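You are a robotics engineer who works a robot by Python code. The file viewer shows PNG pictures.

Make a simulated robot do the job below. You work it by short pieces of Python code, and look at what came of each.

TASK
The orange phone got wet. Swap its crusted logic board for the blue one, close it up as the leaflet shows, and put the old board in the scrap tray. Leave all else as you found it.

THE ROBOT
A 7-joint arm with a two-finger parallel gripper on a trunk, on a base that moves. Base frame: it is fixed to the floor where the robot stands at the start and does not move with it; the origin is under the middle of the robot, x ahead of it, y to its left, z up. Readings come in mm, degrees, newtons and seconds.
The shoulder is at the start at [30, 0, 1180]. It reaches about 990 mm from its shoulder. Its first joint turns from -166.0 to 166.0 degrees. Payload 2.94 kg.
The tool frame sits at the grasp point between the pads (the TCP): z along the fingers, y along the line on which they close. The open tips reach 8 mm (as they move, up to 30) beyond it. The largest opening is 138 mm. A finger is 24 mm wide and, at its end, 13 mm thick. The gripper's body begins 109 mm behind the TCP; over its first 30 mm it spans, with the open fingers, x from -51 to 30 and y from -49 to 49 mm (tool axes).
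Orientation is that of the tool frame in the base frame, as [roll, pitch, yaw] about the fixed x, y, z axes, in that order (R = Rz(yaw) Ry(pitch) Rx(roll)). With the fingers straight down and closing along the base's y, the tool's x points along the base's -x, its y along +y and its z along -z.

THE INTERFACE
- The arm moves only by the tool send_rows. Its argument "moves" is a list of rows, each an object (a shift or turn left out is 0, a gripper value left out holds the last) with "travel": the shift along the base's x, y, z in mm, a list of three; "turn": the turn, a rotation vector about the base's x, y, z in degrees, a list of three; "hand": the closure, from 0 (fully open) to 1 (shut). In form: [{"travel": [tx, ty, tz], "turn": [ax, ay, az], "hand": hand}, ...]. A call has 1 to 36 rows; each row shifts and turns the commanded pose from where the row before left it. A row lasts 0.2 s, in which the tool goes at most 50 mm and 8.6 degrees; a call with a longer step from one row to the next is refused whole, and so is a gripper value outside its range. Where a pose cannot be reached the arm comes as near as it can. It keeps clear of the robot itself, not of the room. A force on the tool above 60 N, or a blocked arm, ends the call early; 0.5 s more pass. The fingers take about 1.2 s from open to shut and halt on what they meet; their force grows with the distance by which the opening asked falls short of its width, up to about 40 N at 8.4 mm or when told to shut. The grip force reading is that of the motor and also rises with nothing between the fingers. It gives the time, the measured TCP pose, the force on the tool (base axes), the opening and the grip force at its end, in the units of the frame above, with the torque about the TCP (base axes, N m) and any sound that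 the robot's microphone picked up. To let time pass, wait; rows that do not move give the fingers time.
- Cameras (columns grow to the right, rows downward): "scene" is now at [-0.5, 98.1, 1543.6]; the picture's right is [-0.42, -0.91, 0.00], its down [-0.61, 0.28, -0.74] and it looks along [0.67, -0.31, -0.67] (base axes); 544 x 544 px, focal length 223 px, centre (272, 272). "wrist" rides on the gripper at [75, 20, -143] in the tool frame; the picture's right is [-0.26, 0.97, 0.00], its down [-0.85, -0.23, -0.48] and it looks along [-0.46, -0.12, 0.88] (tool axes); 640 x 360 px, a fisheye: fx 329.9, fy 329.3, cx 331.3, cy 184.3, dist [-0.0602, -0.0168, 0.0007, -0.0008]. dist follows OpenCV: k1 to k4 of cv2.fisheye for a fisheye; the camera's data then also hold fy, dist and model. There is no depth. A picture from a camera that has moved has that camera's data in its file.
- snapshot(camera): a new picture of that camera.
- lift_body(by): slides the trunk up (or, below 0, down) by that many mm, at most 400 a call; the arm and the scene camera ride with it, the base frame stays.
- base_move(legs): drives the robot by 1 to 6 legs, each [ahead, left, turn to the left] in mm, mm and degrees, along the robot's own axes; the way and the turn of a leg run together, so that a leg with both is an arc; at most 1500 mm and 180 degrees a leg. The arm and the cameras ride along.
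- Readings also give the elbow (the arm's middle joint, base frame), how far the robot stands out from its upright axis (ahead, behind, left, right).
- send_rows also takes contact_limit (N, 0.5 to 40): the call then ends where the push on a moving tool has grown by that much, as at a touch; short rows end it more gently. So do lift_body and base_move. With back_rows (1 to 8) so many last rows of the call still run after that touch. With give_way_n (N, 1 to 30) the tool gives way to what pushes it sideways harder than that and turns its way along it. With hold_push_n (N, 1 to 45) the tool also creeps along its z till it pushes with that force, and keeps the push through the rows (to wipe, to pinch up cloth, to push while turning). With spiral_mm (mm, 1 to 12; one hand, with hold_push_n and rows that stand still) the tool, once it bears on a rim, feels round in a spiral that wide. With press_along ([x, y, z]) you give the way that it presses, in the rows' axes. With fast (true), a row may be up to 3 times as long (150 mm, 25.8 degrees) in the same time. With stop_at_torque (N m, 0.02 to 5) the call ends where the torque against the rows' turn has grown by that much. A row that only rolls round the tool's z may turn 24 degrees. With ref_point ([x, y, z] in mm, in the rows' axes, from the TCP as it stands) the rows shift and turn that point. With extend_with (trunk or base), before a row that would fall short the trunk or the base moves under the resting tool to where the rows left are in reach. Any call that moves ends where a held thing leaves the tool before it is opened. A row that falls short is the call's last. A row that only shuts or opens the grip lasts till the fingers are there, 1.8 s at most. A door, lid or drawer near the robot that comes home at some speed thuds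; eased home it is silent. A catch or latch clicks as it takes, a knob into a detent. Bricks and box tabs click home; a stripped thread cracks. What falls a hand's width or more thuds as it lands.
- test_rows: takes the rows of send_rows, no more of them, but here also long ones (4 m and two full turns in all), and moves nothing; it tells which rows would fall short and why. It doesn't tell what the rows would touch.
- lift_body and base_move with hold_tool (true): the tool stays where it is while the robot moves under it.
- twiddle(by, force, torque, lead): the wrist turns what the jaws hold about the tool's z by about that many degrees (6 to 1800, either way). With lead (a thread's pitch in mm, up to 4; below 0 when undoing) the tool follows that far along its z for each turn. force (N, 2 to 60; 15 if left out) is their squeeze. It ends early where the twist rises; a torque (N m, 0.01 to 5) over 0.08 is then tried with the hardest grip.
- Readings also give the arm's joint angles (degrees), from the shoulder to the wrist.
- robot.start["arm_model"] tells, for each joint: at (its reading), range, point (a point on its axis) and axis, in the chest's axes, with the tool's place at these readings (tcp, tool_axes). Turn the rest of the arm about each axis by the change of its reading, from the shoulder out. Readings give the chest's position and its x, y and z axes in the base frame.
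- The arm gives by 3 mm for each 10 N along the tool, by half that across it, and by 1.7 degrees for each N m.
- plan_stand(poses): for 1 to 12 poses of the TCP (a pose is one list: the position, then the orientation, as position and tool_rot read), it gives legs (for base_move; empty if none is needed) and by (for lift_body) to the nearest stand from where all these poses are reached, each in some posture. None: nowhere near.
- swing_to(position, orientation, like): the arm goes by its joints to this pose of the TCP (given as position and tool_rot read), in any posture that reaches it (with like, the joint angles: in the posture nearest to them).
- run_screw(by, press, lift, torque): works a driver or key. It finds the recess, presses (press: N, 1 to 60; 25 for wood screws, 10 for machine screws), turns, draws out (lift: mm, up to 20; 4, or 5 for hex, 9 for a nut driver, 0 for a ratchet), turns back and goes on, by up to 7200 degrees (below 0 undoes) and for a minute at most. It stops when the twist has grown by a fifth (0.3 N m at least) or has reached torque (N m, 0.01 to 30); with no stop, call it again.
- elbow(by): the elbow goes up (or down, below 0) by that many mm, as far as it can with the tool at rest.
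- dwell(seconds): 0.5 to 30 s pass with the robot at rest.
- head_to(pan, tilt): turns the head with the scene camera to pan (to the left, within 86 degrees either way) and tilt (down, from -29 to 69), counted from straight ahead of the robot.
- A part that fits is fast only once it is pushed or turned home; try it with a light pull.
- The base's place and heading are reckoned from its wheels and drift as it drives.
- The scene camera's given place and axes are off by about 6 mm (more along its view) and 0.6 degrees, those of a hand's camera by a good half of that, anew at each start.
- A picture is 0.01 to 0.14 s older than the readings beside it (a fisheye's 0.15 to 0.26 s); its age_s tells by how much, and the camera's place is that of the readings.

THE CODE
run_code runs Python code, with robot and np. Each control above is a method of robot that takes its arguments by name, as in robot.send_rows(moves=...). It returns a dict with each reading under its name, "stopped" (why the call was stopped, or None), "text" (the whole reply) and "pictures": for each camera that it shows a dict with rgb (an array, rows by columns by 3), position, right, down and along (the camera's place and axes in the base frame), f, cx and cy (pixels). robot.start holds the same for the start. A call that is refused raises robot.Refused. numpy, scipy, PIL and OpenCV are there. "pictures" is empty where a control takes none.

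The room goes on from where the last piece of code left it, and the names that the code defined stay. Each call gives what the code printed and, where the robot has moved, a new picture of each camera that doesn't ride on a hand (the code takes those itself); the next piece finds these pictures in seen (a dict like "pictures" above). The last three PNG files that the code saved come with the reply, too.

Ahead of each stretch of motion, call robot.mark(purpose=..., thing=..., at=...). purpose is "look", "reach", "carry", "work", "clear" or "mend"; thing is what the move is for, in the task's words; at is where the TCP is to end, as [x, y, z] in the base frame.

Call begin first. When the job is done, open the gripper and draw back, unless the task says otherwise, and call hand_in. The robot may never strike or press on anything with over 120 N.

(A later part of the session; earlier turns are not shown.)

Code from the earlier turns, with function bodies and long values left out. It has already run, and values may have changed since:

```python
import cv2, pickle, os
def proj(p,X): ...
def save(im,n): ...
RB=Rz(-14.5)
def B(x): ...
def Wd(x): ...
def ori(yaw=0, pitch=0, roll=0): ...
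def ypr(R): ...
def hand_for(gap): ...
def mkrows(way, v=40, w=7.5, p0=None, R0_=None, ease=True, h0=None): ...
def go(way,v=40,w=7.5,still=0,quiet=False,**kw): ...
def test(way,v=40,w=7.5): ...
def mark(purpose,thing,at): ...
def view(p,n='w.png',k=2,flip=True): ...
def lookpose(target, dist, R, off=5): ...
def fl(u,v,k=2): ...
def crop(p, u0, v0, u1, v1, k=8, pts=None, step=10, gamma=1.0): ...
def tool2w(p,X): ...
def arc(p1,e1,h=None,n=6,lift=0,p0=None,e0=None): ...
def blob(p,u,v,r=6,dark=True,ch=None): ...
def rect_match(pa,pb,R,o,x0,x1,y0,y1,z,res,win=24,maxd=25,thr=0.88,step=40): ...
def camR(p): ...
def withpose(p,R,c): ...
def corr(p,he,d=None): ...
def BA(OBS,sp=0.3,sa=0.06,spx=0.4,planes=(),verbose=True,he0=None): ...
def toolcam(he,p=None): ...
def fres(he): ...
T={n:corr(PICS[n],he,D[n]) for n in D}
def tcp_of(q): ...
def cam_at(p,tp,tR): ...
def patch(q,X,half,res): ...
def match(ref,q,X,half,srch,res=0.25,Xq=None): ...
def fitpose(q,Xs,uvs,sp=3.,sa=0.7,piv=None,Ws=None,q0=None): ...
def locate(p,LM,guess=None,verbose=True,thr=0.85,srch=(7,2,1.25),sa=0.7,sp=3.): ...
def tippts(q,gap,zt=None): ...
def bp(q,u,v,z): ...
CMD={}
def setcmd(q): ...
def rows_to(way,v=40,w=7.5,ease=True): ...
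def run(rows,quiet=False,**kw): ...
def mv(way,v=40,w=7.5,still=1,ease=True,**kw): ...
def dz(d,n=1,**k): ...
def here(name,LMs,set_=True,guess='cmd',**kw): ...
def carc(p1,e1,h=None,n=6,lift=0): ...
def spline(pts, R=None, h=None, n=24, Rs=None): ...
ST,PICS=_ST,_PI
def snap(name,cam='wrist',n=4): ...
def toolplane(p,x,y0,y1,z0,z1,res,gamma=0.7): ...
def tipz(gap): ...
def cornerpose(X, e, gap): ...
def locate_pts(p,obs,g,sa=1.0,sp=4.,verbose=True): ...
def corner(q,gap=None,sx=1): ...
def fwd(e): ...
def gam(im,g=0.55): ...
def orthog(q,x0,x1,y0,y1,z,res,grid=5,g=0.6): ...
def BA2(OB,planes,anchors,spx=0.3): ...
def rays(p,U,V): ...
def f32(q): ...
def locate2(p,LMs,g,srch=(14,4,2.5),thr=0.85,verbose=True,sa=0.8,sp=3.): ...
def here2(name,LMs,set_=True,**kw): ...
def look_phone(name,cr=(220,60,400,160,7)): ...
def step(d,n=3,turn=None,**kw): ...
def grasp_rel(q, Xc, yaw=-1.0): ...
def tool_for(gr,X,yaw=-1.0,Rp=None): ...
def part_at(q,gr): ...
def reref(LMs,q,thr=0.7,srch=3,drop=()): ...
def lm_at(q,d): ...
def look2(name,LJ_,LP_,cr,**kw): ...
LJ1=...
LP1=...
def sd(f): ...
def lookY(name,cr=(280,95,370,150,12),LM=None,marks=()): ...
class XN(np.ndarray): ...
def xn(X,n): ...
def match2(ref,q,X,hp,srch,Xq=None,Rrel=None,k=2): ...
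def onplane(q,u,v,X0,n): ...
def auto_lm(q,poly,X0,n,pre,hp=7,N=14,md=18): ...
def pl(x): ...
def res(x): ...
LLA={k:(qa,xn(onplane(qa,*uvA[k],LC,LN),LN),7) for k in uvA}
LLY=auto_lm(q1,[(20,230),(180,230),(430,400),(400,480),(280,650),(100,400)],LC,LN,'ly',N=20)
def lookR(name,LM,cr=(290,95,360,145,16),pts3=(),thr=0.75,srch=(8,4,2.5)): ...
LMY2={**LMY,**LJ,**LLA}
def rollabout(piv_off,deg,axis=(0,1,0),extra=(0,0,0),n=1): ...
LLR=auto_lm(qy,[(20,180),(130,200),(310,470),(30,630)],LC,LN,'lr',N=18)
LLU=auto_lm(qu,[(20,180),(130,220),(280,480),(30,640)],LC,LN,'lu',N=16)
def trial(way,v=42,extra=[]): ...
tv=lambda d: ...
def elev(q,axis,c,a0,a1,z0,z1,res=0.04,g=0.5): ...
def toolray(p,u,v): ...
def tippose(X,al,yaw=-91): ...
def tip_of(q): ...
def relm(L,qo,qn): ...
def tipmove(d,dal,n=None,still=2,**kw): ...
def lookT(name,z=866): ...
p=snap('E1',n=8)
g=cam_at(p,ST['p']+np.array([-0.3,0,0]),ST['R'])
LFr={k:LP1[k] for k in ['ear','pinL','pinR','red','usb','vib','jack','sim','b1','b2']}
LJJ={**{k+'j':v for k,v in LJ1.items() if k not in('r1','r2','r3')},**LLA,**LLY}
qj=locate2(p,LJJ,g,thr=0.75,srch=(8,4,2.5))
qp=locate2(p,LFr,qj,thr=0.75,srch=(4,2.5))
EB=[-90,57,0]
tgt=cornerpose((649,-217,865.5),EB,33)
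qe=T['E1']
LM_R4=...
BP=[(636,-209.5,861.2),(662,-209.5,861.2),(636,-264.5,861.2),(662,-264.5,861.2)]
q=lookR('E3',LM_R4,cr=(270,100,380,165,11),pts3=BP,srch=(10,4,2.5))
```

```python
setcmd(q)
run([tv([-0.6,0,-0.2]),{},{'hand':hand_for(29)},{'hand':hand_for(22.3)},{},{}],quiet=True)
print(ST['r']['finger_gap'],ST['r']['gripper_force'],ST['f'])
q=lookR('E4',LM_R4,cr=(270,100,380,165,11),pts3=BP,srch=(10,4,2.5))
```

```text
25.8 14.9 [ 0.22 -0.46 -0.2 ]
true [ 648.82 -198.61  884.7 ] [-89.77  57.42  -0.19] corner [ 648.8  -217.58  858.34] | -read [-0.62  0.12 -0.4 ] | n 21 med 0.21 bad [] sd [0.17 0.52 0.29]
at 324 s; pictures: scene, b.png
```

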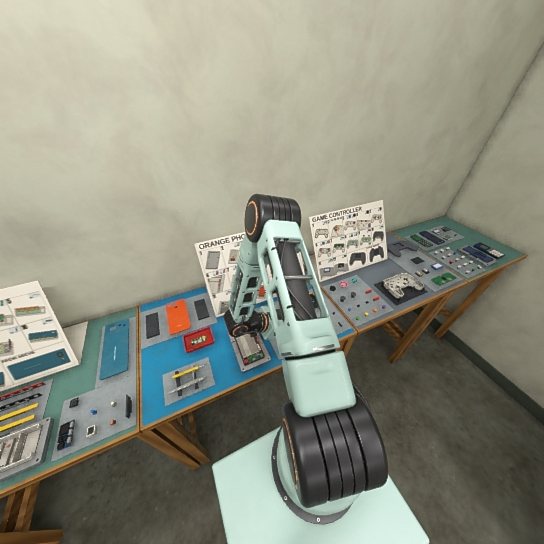

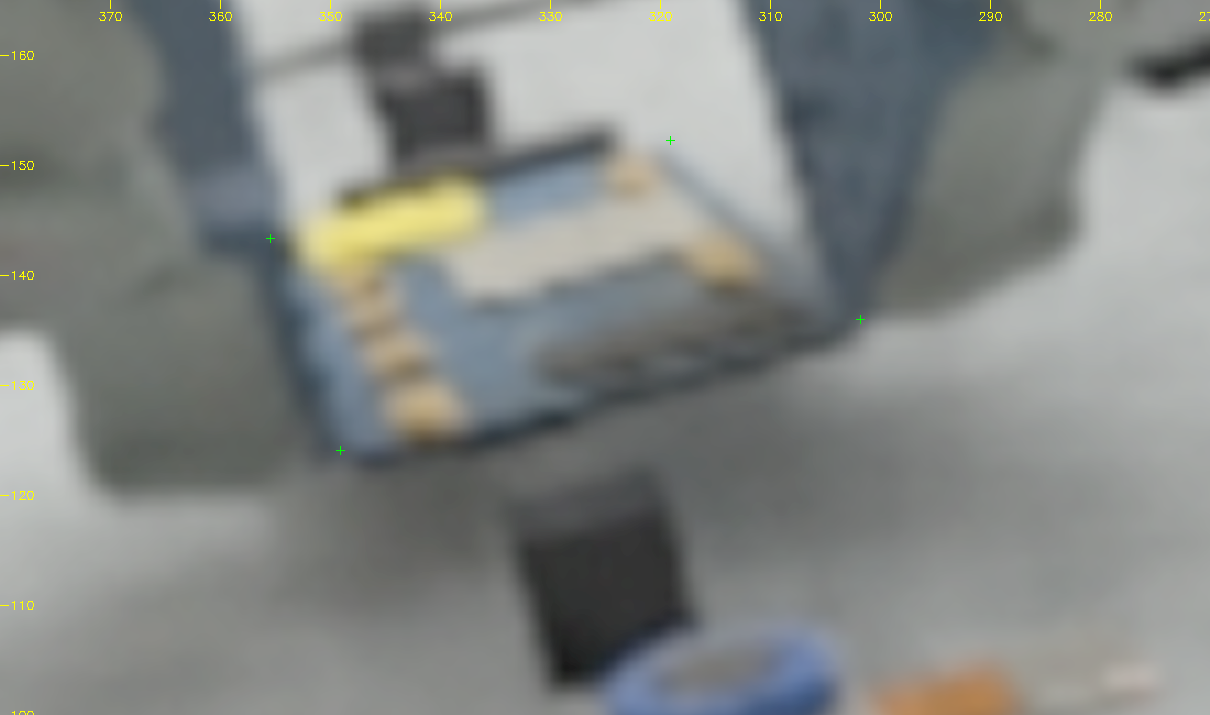

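```python
setcmd(q)
BRt=q['true_R'].T@(np.array([648.8,-264.5,860.1])-q['true_p']); BLt=q['true_R'].T@(np.array([648.8,-209.5,860.1])-q['true_p'])
print(BRt,BLt)
EP=[-90.8,53.5,0]; RP_=ori(*EP)
tgt=np.array([716.4,-26.5,869.5])-RP_@BRt
mark('carry','blue logic board',tgt+[0,-2,-6])
p0=CMD['p'].copy(); way=[(p0+[0,0,3],None,None,3),(p0+[0,0,14],None,None,10)]
CMD['p']=p0+[0,0,14]
way+=spline([p0+[5,20,36],tgt+[0,-10,24],tgt+[0,0,5]],R=EP)+[(tgt,RP_,None)]
CMD['p']=p0
mv(way,v=38,still=3)
print(ST['r']['finger_gap'])
q=lookY('E5',(270,85,380,155,11),LMY2,[(703.95,27,864.85),(730.65,27,864.85),(703.15,-29,864.85),(729.85,-29,864.85),(713.9,30.9,866.6),(712.7,-32.4,866.6)])
print(q['true_p']+q['true_R']@BRt,q['true_p']+q['true_R']@BLt)
```

```text
[-14.75  -0.07  68.77] [14.87  0.01 22.43]
t 326.8 p [719.47  37.74 898.7 ] ypr [-90.8  52.8   0.6] F [ 0.22 -0.05 -0.3 ] M [-0.02 -0.01  0.  ] gap 25.8 grip 14.9 stop None
    ['mean force: [0.2, -0.11, -0.38]', "joints allow a turn about the tool's z of: [190.0, -160.0]"]
    cmd [717.36  37.55 898.55] [-90.8  53.5  -0. ] est [718.85  37.86 898.3 ]
25.8
true [718.17  39.21 898.31] [-91.06  53.09   0.58] corner [718.16  22.28 870.59] | -read [-1.3   1.47 -0.39] | n 57 med 0.1 bad ['js1', 'js2', 'mt2', 'r3'] sd [0.08 0.12 0.06]
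[717.62 -24.64 868.81] [718.24  30.2  872.96]
at 327 s; pictures: scene, b.png
```

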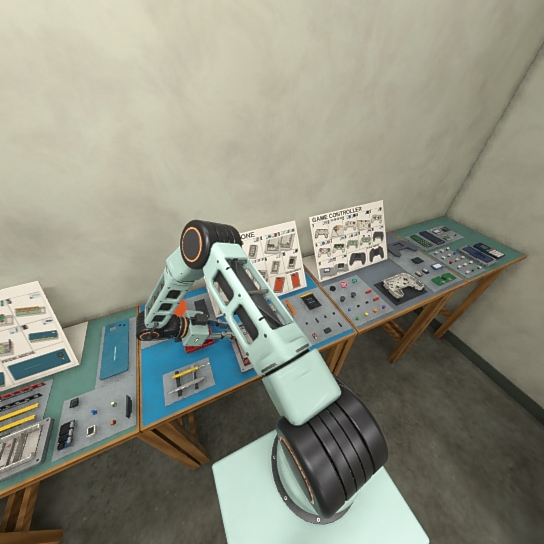

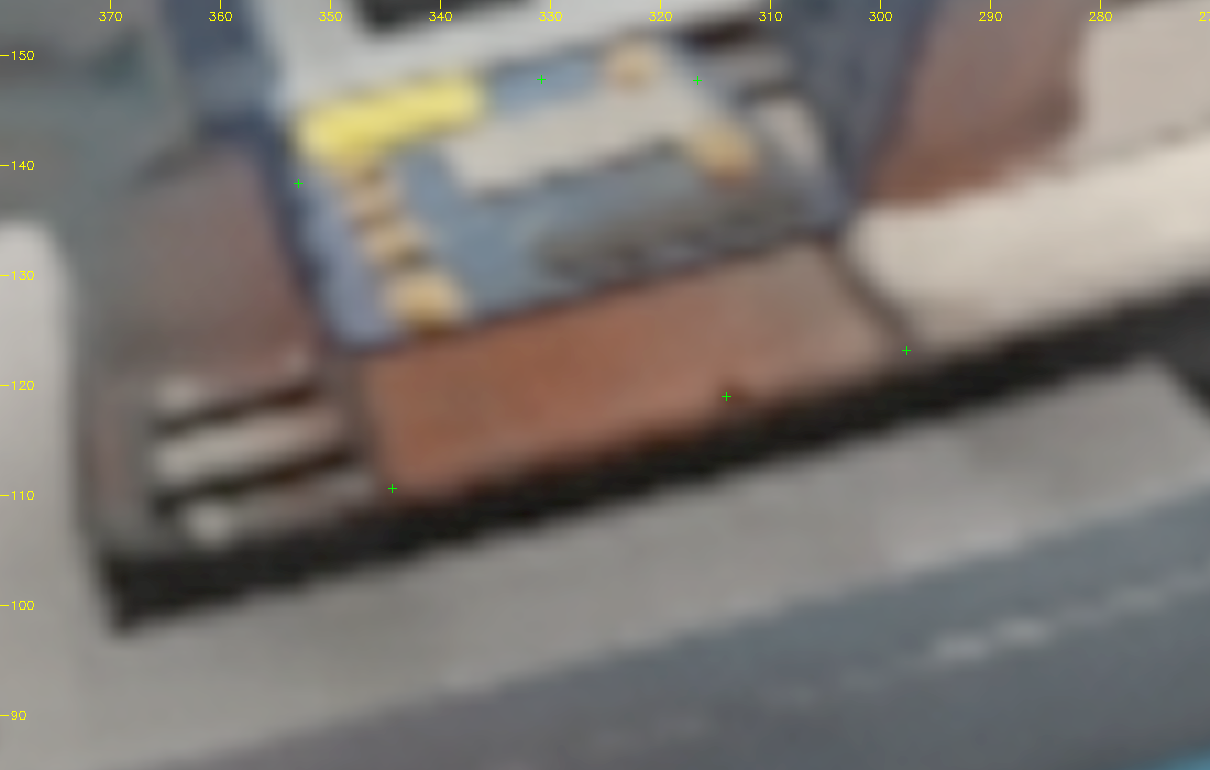

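```python
def prof(q,t0,t1,z,n0,n1,slope=0.0143,res=0.1,zs=0):
    ns=np.arange(n0,n1,res); ts=np.linspace(t0,t1,15)
    N,Tt=np.meshgrid(ns,ts); P=np.stack([N+slope*Tt,Tt,z+zs*(Tt-t0)],-1)
    uv=proj(q,P@RB.T).astype(np.float32)
    return ns,cv2.remap(q['rgb'].astype(np.float32),uv[...,0],uv[...,1],cv2.INTER_CUBIC).mean(0)
def edge(ns,v,rising=True):
    g=np.gradient(v)*(1 if rising else -1); i=np.argmax(g); w=np.clip(g[max(i-8,0):i+9]-0.5*g[i],0,None); return float((ns[max(i-8,0):i+9]*w).sum()/w.sum())
def dip(ns,v):
    i=np.argmin(v); lo,hi=max(i-8,0),i+9; w=np.clip(min(v[lo],v[hi-1])-v[lo:hi],0,None); return float((ns[lo:hi]*w).sum()/w.sum())
for nm,(t0,t1) in [('E1p',(-20,20)),('E5',(2,14))]:
    qq=T[nm]
    ns,v=prof(qq,t0,t1,864.85,700,706); a=dip(ns,v.mean(1))
    ns,v=prof(qq,t0,t1,864.85,727,731.3); b=edge(ns,v[:,0],False)
    ns,v=prof(qq,t0,t1,864.85,743.5,749); 
    print(nm,'rib',round(a,2),'far edge',round(b,2),B(qq['position']))
print(sd(cam_at))
# board edges in the tool frame
qq=T['E5']; L_=qq['true_p']+qq['true_R']@BLt; R_=qq['true_p']+qq['true_R']@BRt
Y_=qq['true_R'][:,1]; up=np.array([0,0,0.8])
pts=[proj(qq,Wd(X+up+s_*12.95*Y_)) for X in(L_,R_) for s_ in(1,-1)]
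save(crop(PICS['E5'],290,105,365,160,16,pts=pts,gamma=0.7),'b.png')
```

```text
E1p rib 702.73 far edge 729.65 [ 728.03   80.74 1019.36]
E5 rib 703.64 far edge 729.84 [736.14 194.61 931.29]
withpose p RB tR @ RTC @ Wd _tp, tR PTC @ + CALL1 CALL3 RETURN_VALUE
at 327 s; pictures: b.png
```

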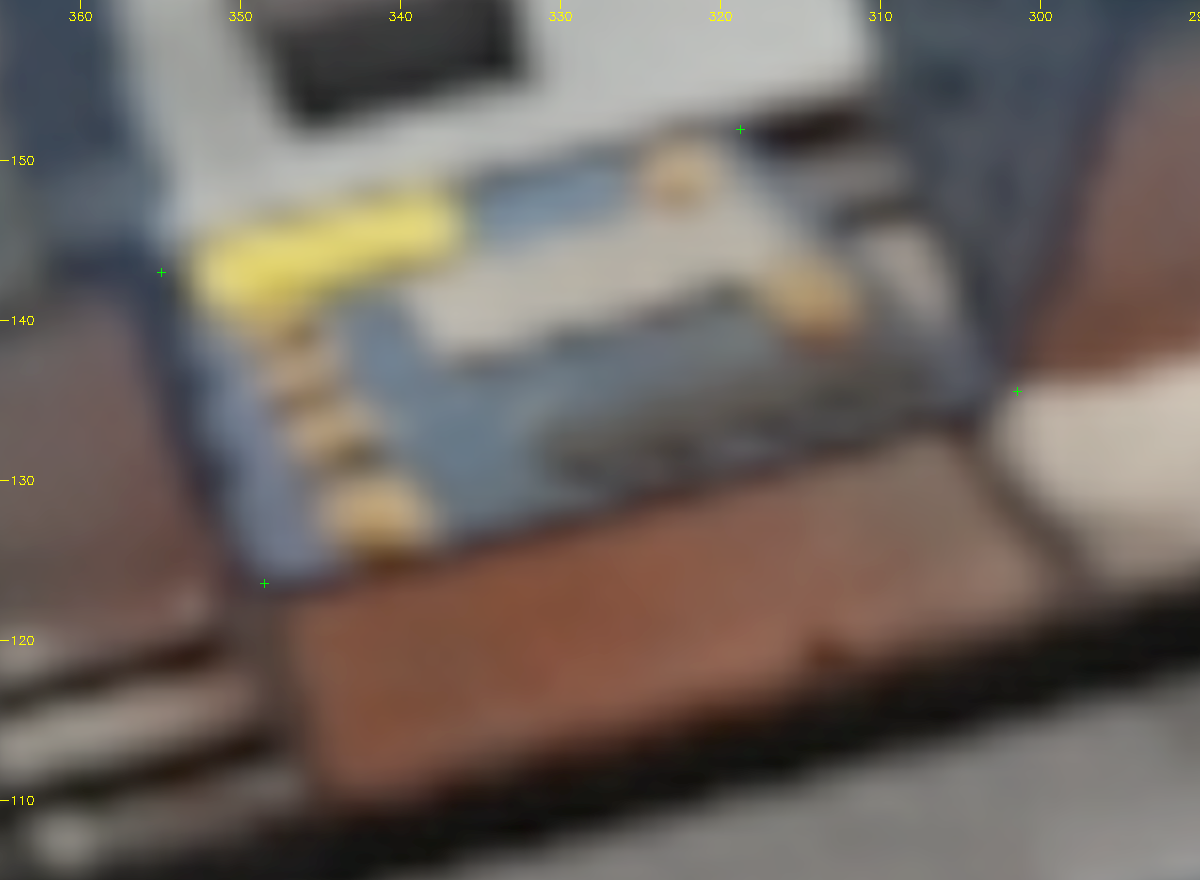

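```python
setcmd(q)
run([tv([-0.4,-0.7,-1.5])]*2+[{},{}],quiet=True)
PK=[(703.95,27,864.85),(730.65,27,864.85),(703.15,-29,864.85),(729.85,-29,864.85)]
def lookE(name):
    q=lookY(name,(290,105,365,160,16),LMY2,PK)
    R_=q['true_p']+q['true_R']@BRt; L_=q['true_p']+q['true_R']@BLt
    print('R',R_,'err n',round(R_[0]-716.95-0.0143*R_[1],2),'L',L_,'err n',round(L_[0]-716.95-0.0143*L_[1],2)); return q
q=lookE('E6')
```

```text
true [717.44  36.02 895.67] [-91.21  52.93   0.66] corner [717.43  19.17 867.9 ] | -read [-0.67  0.6  -0.33] | n 57 med 0.12 bad ['js1', 'js2', 'mt2', 'r3'] sd [0.08 0.12 0.06]
R [716.83 -27.74 865.98] err n 0.27 L [717.52  27.09 870.29] err n 0.18
at 328 s; pictures: scene, b.png
```

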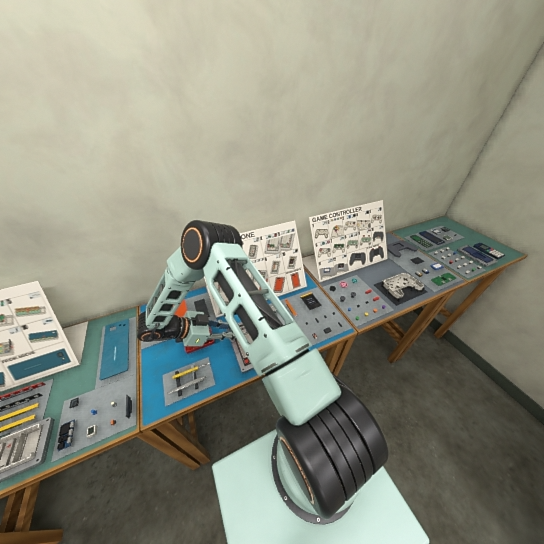

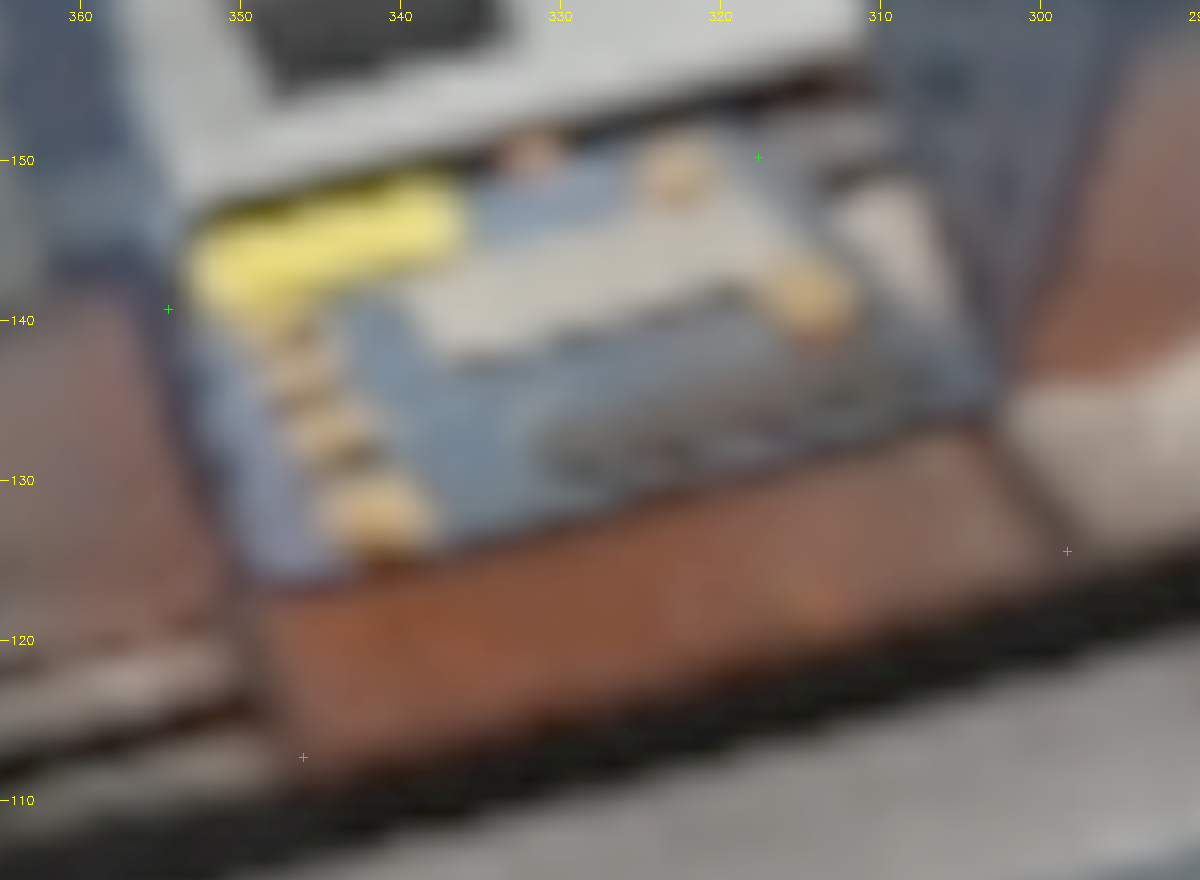

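```python
setcmd(q)
run([tv([-0.1,0.6,-0.3]),tv([0,0.4,-0.7]),tv([0,0,-0.8]),tv([0,0,-0.6]),{},{}],quiet=True); print(ST['f'])
q=lookE('E7')
```

```text
[-0.2   0.77 -0.2 ]
true [716.94  37.62 894.63] [-91.24  52.89   0.69] corner [716.94  20.79 866.85] | -read [-1.55  1.27 -0.27] | n 57 med 0.11 bad ['js1', 'js2', 'mt2', 'r3'] sd [0.08 0.12 0.06]
R [716.32 -26.12 864.89] err n -0.25 L [717.02  28.71 869.24] err n -0.34
at 329 s; pictures: scene, b.png
```

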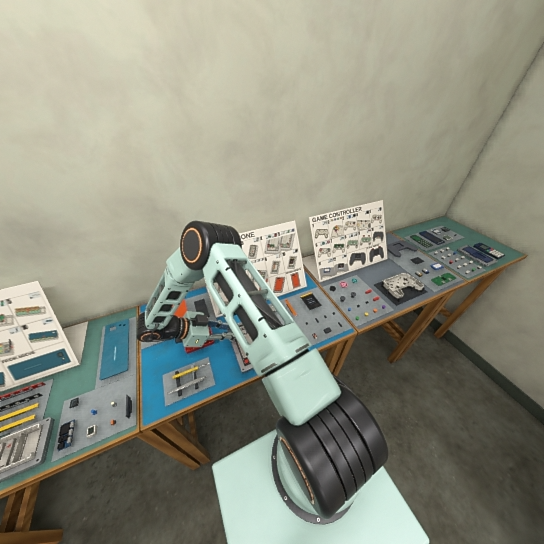

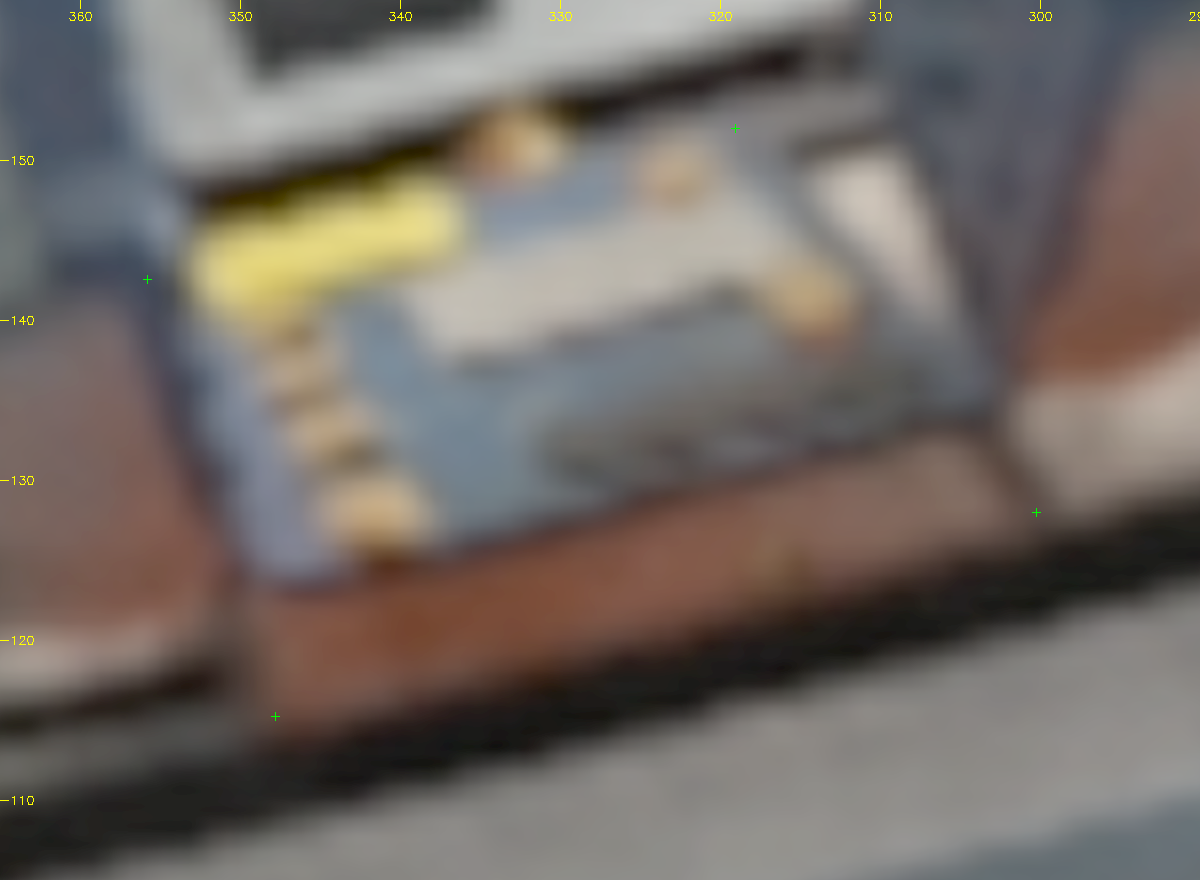

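```python
run([tv([0.2,0,-0.6]),tv([0,0,-0.8]),{},{}],quiet=True); print(ST['f'])
q=lookE('E8')
def bshift(nm,ref='E5'):
    out=[]
    for (u,v,h) in [(344,145,7),(322.5,148.5,4),(314.5,141,5),(341.5,127.5,5)]:
        a=cv2.getRectSubPix(PICS[ref]['rgb'].astype(np.float32),(4*h+1,2*h+1),(u,v)); b=cv2.getRectSubPix(PICS[nm]['rgb'].astype(np.float32),(4*h+9,2*h+9),(u,v))
        a=cv2.resize(a[1:-1,h:-h],None,fx=8,fy=8,interpolation=cv2.INTER_CUBIC); b=cv2.resize(b[1:-1,h:-h],None,fx=8,fy=8,interpolation=cv2.INTER_CUBIC)
        C=cv2.matchTemplate(b,a,cv2.TM_CCOEFF_NORMED); _,mx,_,(j,i)=cv2.minMaxLoc(C); out.append(((j-32)/8,(i-32)/8))
    print(nm,out)
for nm in ['E6','E7','E8']: bshift(nm)
```

```text
[-0.38  1.45  1.3 ]
true [717.15  36.76 893.62] [-91.26  53.04   0.88] corner [717.24  19.85 865.88] | -read [-1.35 -0.32  0.72] | n 57 med 0.1 bad ['js2', 'mt2', 'r3'] sd [0.07 0.12 0.06]
R [716.74 -27.06 864.06] err n 0.18 L [717.3   27.77 868.26] err n -0.04
E6 [(0.625, 0.125), (0.25, 1.75), (0.5, 0.125), (0.0, 0.0)]
E7 [(0.125, -0.5), (-0.5, -0.875), (0.5, 0.0), (0.0, 0.0)]
E8 [(0.375, -0.625), (-0.5, -0.375), (0.0, 0.0), (0.125, 0.0)]
at 330 s; pictures: scene, b.png
```

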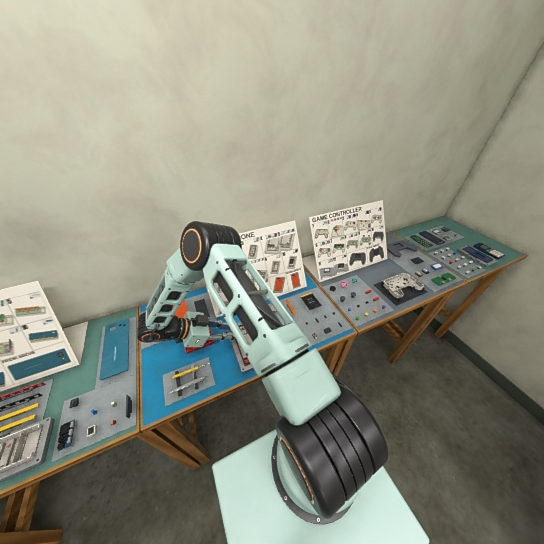

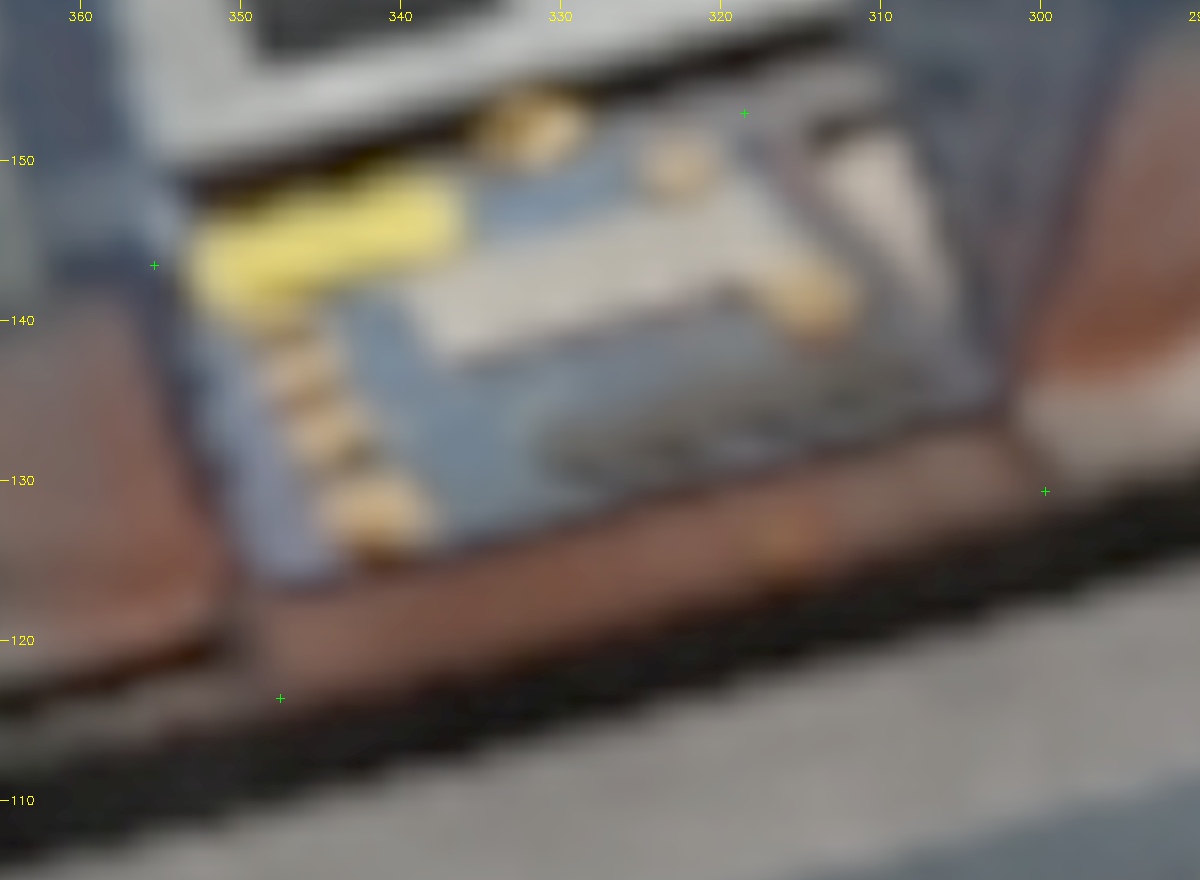

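```python
mark('work','blue logic board',CMD['p']+[0,-2.5,-0.6])
f,h,r=step([0,-0.8,-0.6],1)
for i in range(5):
    if f[1]>1.6 or h: break
    f,h,r=step([0,-0.8,0],1)
q=lookE('E9'); bshift('E9')
```

```text
cmd [717.54  36.22 891.27] F [0.24 1.06 1.86] M [-0.08 -0.   -0.01] gap 25.8 grip 15.6 [] 
cmd [717.54  35.42 891.27] F [-0.2   2.34  1.25] M [-0.06 -0.01  0.  ] gap 25.8 grip 14.8 [] 
true [716.88  35.57 892.79] [-91.27  52.83   0.64] corner [716.85  18.77 864.99] | -read [-1.08  1.21 -0.31] | n 57 med 0.1 bad ['js2', 'mt2', 'r3'] sd [0.07 0.12 0.06]
R [716.18 -28.14 862.99] err n -0.37 L [716.94  26.68 867.4 ] err n -0.39
E9 [(0.75, 0.5), (-0.125, 0.75), (-0.125, 0.375), (0.25, 0.0)]
at 332 s; pictures: scene, b.png
```

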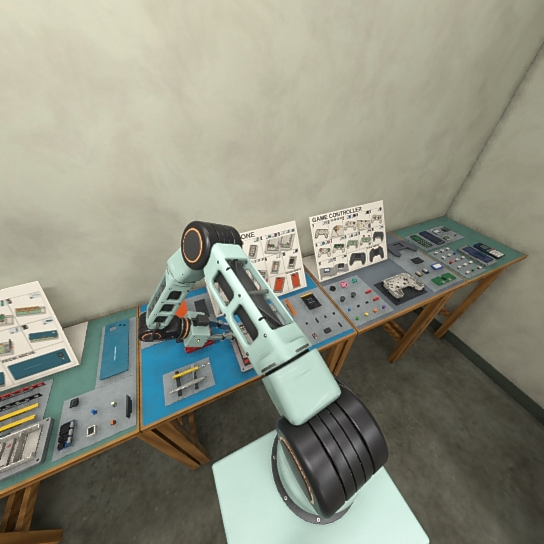

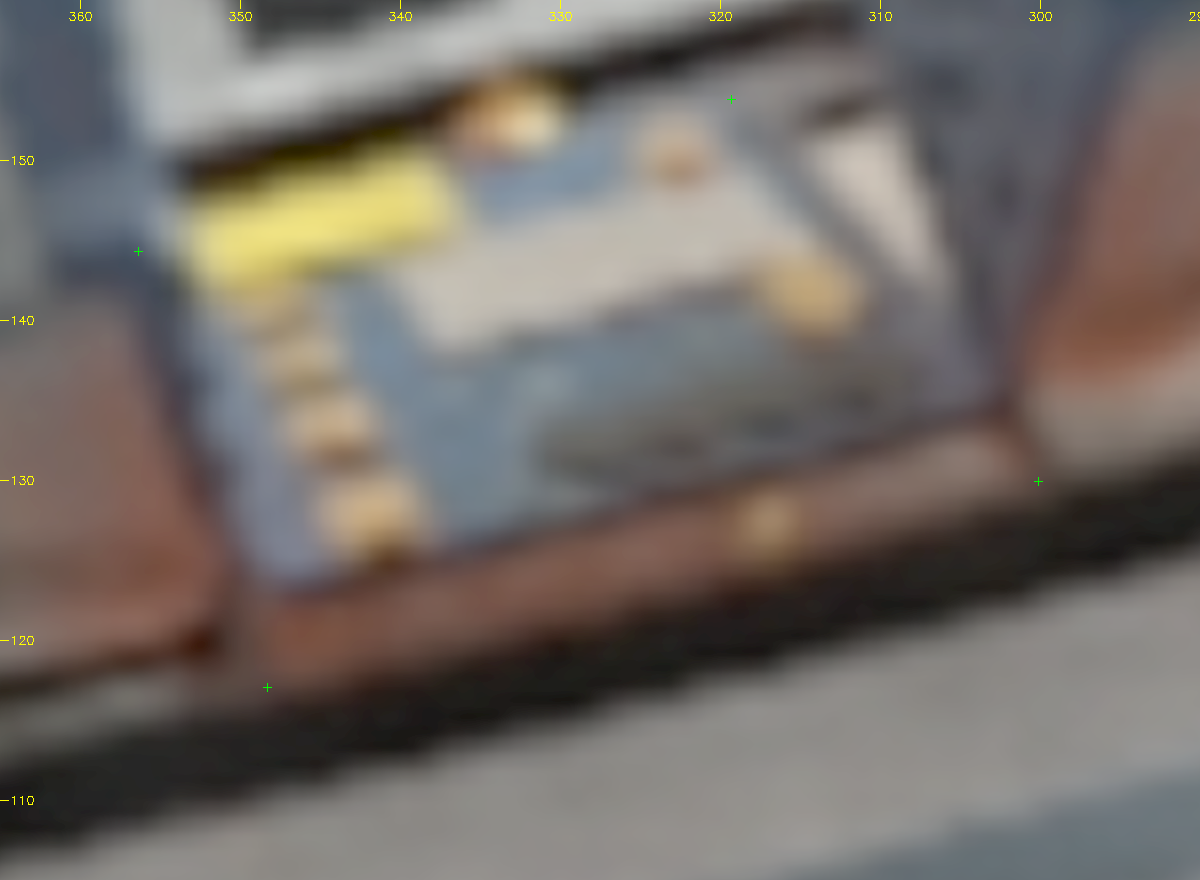

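```python
f,h,r=step([0.3,-0.5,0.6],1)
for i in range(3):
    if f[1]>2.2 or h: break
    f,h,r=step([0,-0.7,0],1)
q=lookE('E10'); bshift('E10')
```

```text
cmd [717.84  34.92 891.87] F [-0.09  3.13  0.77] M [ 0.02  0.01 -0.06] gap 25.8 grip 14.9 [] 
true [716.83  35.48 892.69] [-91.24  52.82   0.63] corner [716.8   18.68 864.89] | -read [-1.17  1.22 -0.41] | n 57 med 0.11 bad ['js2', 'mt2', 'r3'] sd [0.07 0.12 0.06]
R [716.15 -28.22 862.88] err n -0.4 L [716.89  26.59 867.29] err n -0.44
E10 [(0.875, 0.875), (-0.25, 0.75), (0.125, 0.625), (0.125, 0.125)]
at 332 s; pictures: scene, b.png
```

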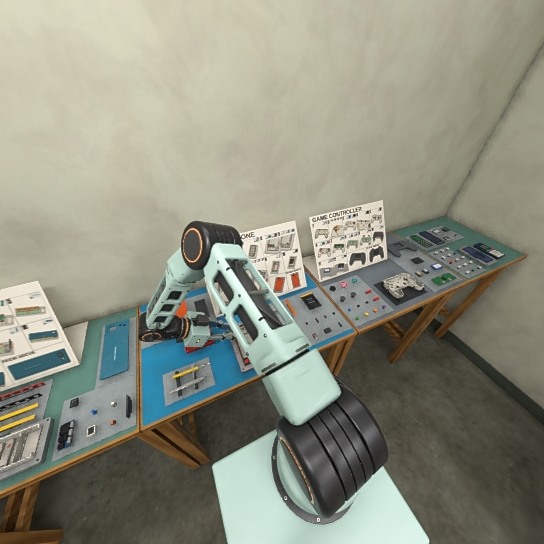

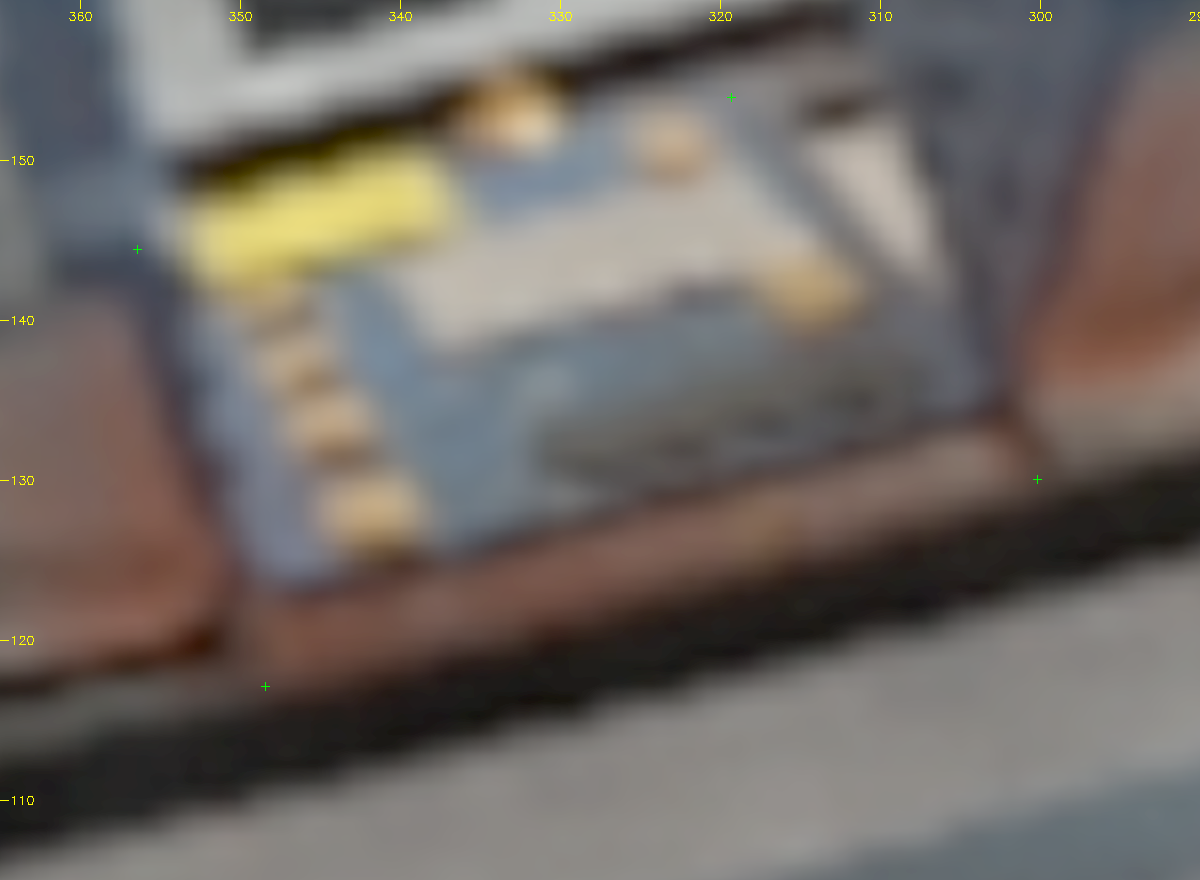

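```python
f,h,r=step([0.2,0.9,0.3],1)
mark('clear','blue logic board',CMD['p']+[0,0,5])
r=run([{'hand':hand_for(30)},{}]+dz(5,2)+[{},{}])
q=lookY('E11',(285,95,375,160,13),LMY2,PK)
```

```text
cmd [718.04  35.82 892.17] F [0.18 0.1  0.06] M [ 0.03  0.02 -0.01] gap 25.8 grip 15.9 [] 
t 334.5 p [717.92  33.73 897.4 ] ypr [-90.7  52.7   0.7] F [-1.09 -0.18  0.7 ] M [-0.01  0.01 -0.01] gap 30.5 grip 0.2 stop None
    ['mean force: [-0.19, 0.37, 0.23]', "joints allow a turn about the tool's z of: [210.0, -160.0]"]
    cmd [718.04  35.82 897.17] [-91.21  52.93   0.66] est [717.26  34.33 897.07]
true [717.88  34.6  897.87] [-91.31  52.88   0.73] corner [717.88  17.69 870.03] | -read [-0.04  0.87  0.47] | n 56 med 0.11 bad ['js1', 'js2', 'r3'] sd [0.08 0.14 0.07]
at 335 s; pictures: scene, b.png
```

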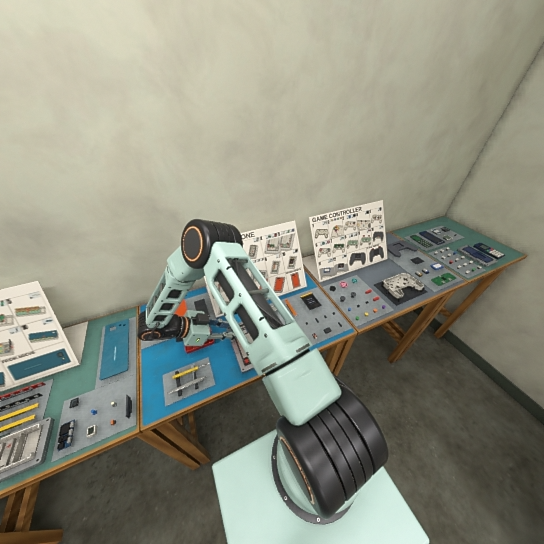

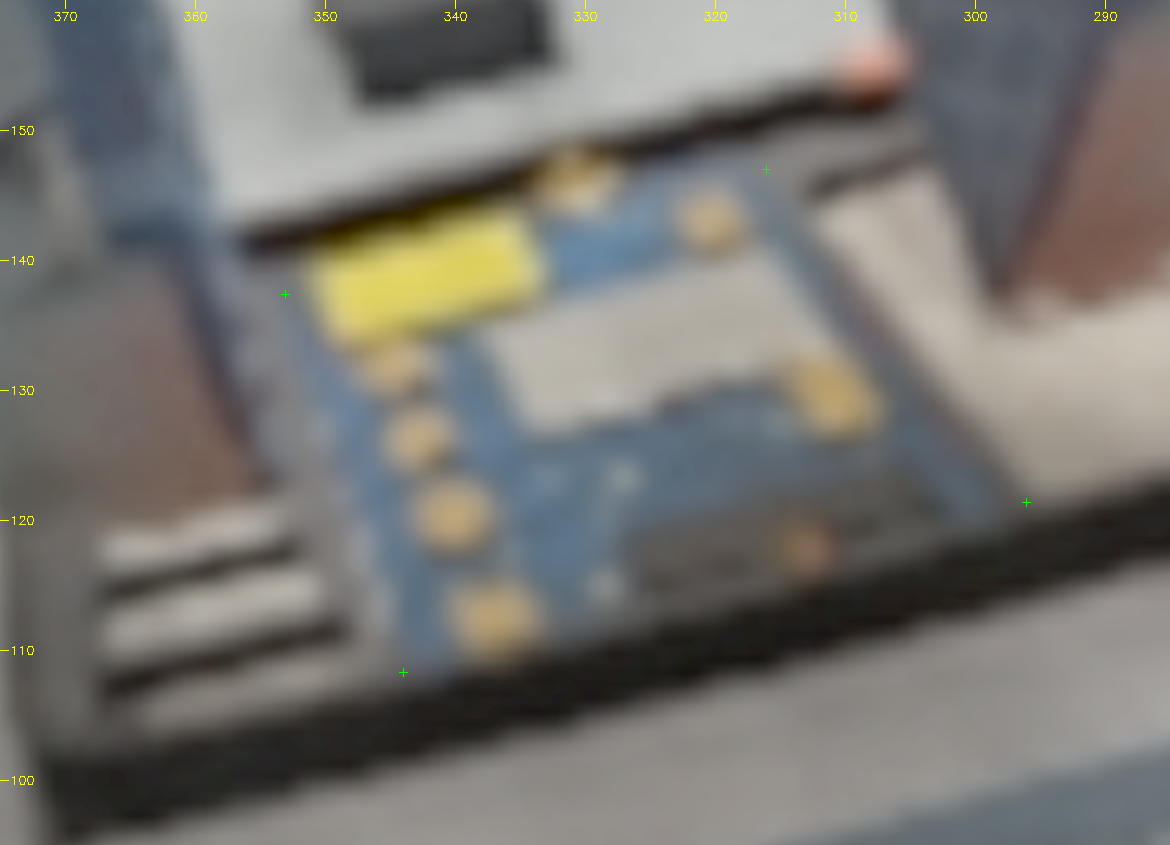

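```python
def gold(p,u,v,r=4):
    im=p['rgb'].astype(float); w=im[...,0]-im[...,2]
    for _ in range(3):
        U,V=np.meshgrid(np.arange(int(u)-r,int(u)+r+2),np.arange(int(v)-r,int(v)+r+2)); W=w[V,U]; W=np.clip(W-0.4*W.max(),0,None)*(np.hypot(U-u,V-v)<r)
        u,v=(U*W).sum()/W.sum(),(V*W).sum()/W.sum()
    return u,v
# old board's sockets from the top view
qt=T['T3n']; SO={k:bp(qt,*gold(qt,u,v,r),864.9) for k,(u,v,r) in dict(y=(368.7,265.7,6),b=(372.2,282.8,6),r=(375.2,297.5,6),f=(345.8,291.5,9)).items()}
print(SO, bp(qt,*gold(qt,349,259.5,5),866.2))
def onT(q,u,v,t): return onplane(q,u,v,(0,t,0),(0,1,0))
for nm,uv in [('E11',dict(y=(336.7,112.3),b=(340,120.3),r=(342.7,126.2),f=(311.3,129.5)))]:
    for k in uv: print(nm,k,onT(T[nm],*gold(PICS[nm],*uv[k]),SO[k][1]).round(2))
    print('pin',onT(T[nm],*gold(PICS[nm],312.7,117.5,3),31))
for nm in ['R6','U8','Y10']:
    for k in SO:
        u,v=proj(T[nm],Wd(SO[k])); print(nm,k,onT(T[nm],*gold(PICS[nm],u,v,4),SO[k][1]).round(2))
```

```text
{'y': array([725.83,  23.72, 864.9 ]), 'b': array([725.4 ,  11.27, 864.9 ]), 'r': array([725.13,   0.88, 864.9 ]), 'f': array([707.02,   9.46, 864.9 ])} [713.72  30.97 866.2 ]
E11 y [726.29  23.72 864.81]
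E11 b [726.24  11.27 865.12]
E11 r [726.33   0.88 865.47]
E11 f [708.26   9.46 865.58]
pin [713.94  31.   867.21]
R6 y [726.74  23.72 864.53]
R6 b [726.14  11.27 863.9 ]
R6 r [725.98   0.88 863.69]
R6 f [707.71   9.46 863.84]
U8 y [726.93  23.72 864.95]
U8 b [726.18  11.27 864.06]
U8 r [729.52   0.88 865.77]
U8 f [708.11   9.46 863.88]
Y10 y [727.2   23.72 866.57]
Y10 b [729.42  11.27 865.63]
Y10 r [728.41   0.88 863.21]
Y10 f [707.03   9.46 863.81]
at 335 s; pictures: none, as the robot has not moved
```

```python
setcmd(q)
EP2=[-90.8,55,0]
mark('work','blue logic board',cornerpose((716.6,-1.5,865),EP2,0))
mv([(cornerpose((716.6,-1.5,869.5),EP2,0),ori(*EP2),1.0)],v=7,still=2)
def heard(r): return [l for l in r['text'].split('\n') if l.startswith('heard')]
r=run(dz(-6,8),contact_limit=3,quiet=True); print(r['stopped'],ST['f'],heard(r),ST['p'])
f,h,r=step([0,0,0],1)
q=lookY('E12',(285,100,375,160,13),LMY2,PK)
```

```text
t 335.8 p [715.9   13.99 896.5 ] ypr [-90.   54.8  -0.2] F [-0.05  0.61  0.4 ] M [-0.01  0.02 -0.02] gap 0.2 grip 28.9 stop None
    ['mean force: [0.45, -0.26, -0.12]', "joints allow a turn about the tool's z of: [210.0, -160.0]"]
    cmd [716.83  14.77 895.54] [-90.8  55.   -0. ] est [715.86  14.86 896.97]
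None [0.  0.  2.5] [] [716.32  15.55 890.5 ]
cmd [716.83  14.77 889.54] F [-0.09  0.02  2.45] M [-0.03 -0.01  0.  ] gap 0.2 grip 33.4 [] 
true [716.31  15.38 890.25] [-90.7   55.21   0.03] corner [716.12  -1.01 864.25] | -read [-0.02 -0.17 -0.25] | n 55 med 0.1 bad ['r3'] sd [0.07 0.1  0.05]
at 338 s; pictures: scene, b.png
```

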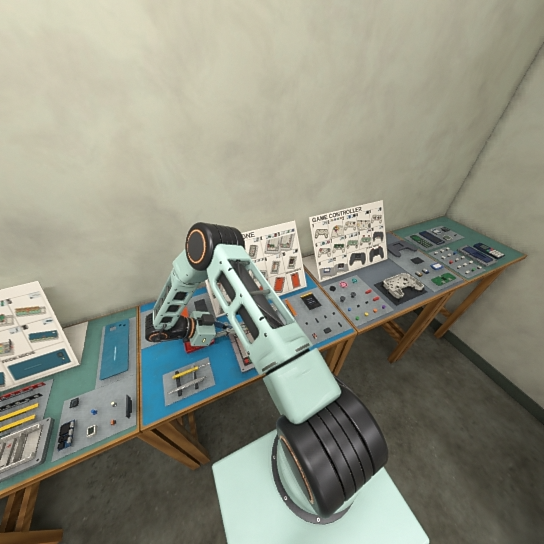

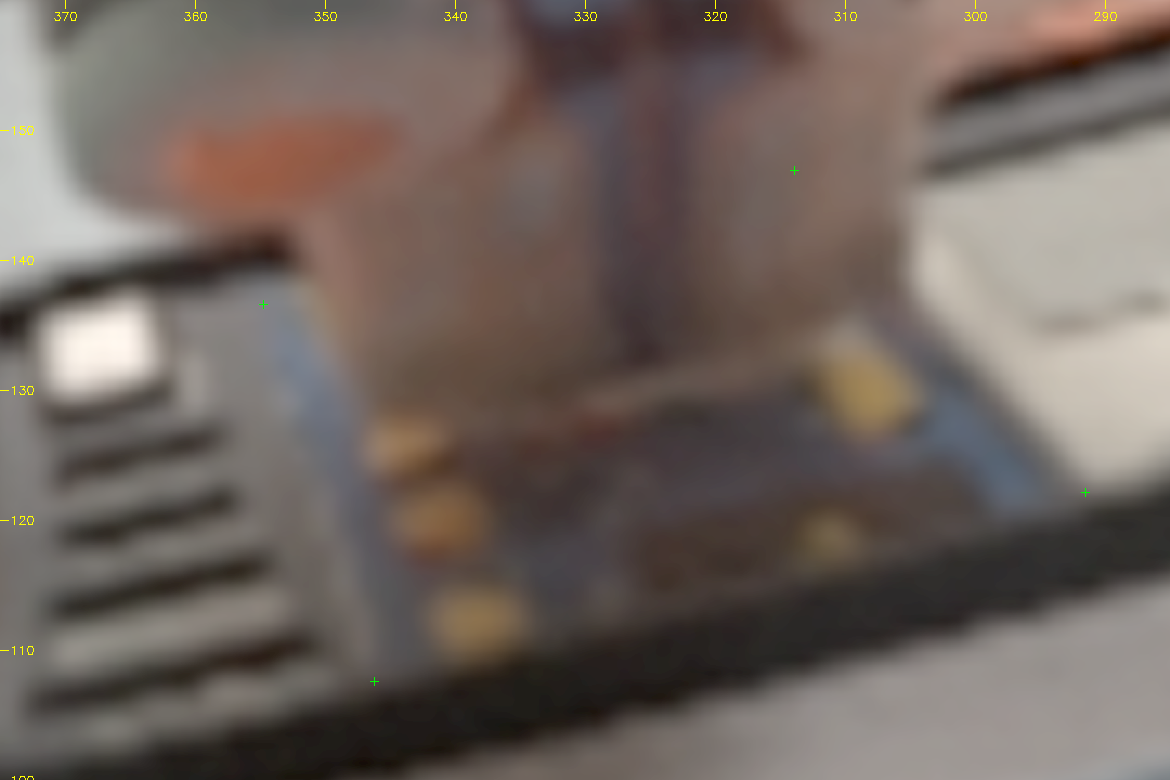

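```python
for i in range(7):
    f,h,r=step([0,0,-1.6],2)
    if h or f[2]>22: break
q=lookY('E13',(285,100,375,160,13),LMY2,PK)
for nm,uv in [('E12',dict(y=(338,112.3),b=(341,120.3),f=(308,129.5))),('E13',dict(y=(338,112.8),b=(341,120.8),f=(308,130)))]:
    for k in uv: print(nm,k,onT(T[nm],*gold(PICS[nm],*uv[k]),SO[k][1]).round(2))
```

```text
cmd [716.83  14.77 887.94] F [-0.01  0.62  7.72] M [-0.13  0.01  0.01] gap 0.2 grip 33.6 [] 
cmd [716.83  14.77 886.34] F [ 0.07  0.49 10.36] M [-0.13 -0.01 -0.01] gap 0.2 grip 33.6 [] 
cmd [716.83  14.77 884.74] F [-0.48  0.68 15.42] M [-0.21  0.05  0.01] gap 0.2 grip 33.9 [] 
cmd [716.83  14.77 883.14] F [-0.85  0.68 17.  ] M [-0.24  0.03  0.01] gap 0.2 grip 33.4 [] 
cmd [716.83  14.77 881.54] F [-1.65  0.46 22.29] M [-0.33  0.04 -0.01] gap 0.2 grip 33.9 [] 
true [716.28  15.76 889.39] [-91.13  56.13   0.42] corner [716.15  -1.04 863.67] | -read [ 0.56  0.26 -0.31] | n 54 med 0.1 bad ['r3'] sd [0.07 0.1  0.05]
E12 y [726.38  23.72 864.94]
E12 b [726.1   11.27 865.17]
E12 f [708.22   9.46 865.31]
E13 y [726.27  23.72 864.98]
E13 b [726.04  11.27 864.95]
E13 f [708.44   9.46 865.47]
at 343 s; pictures: scene, b.png
```

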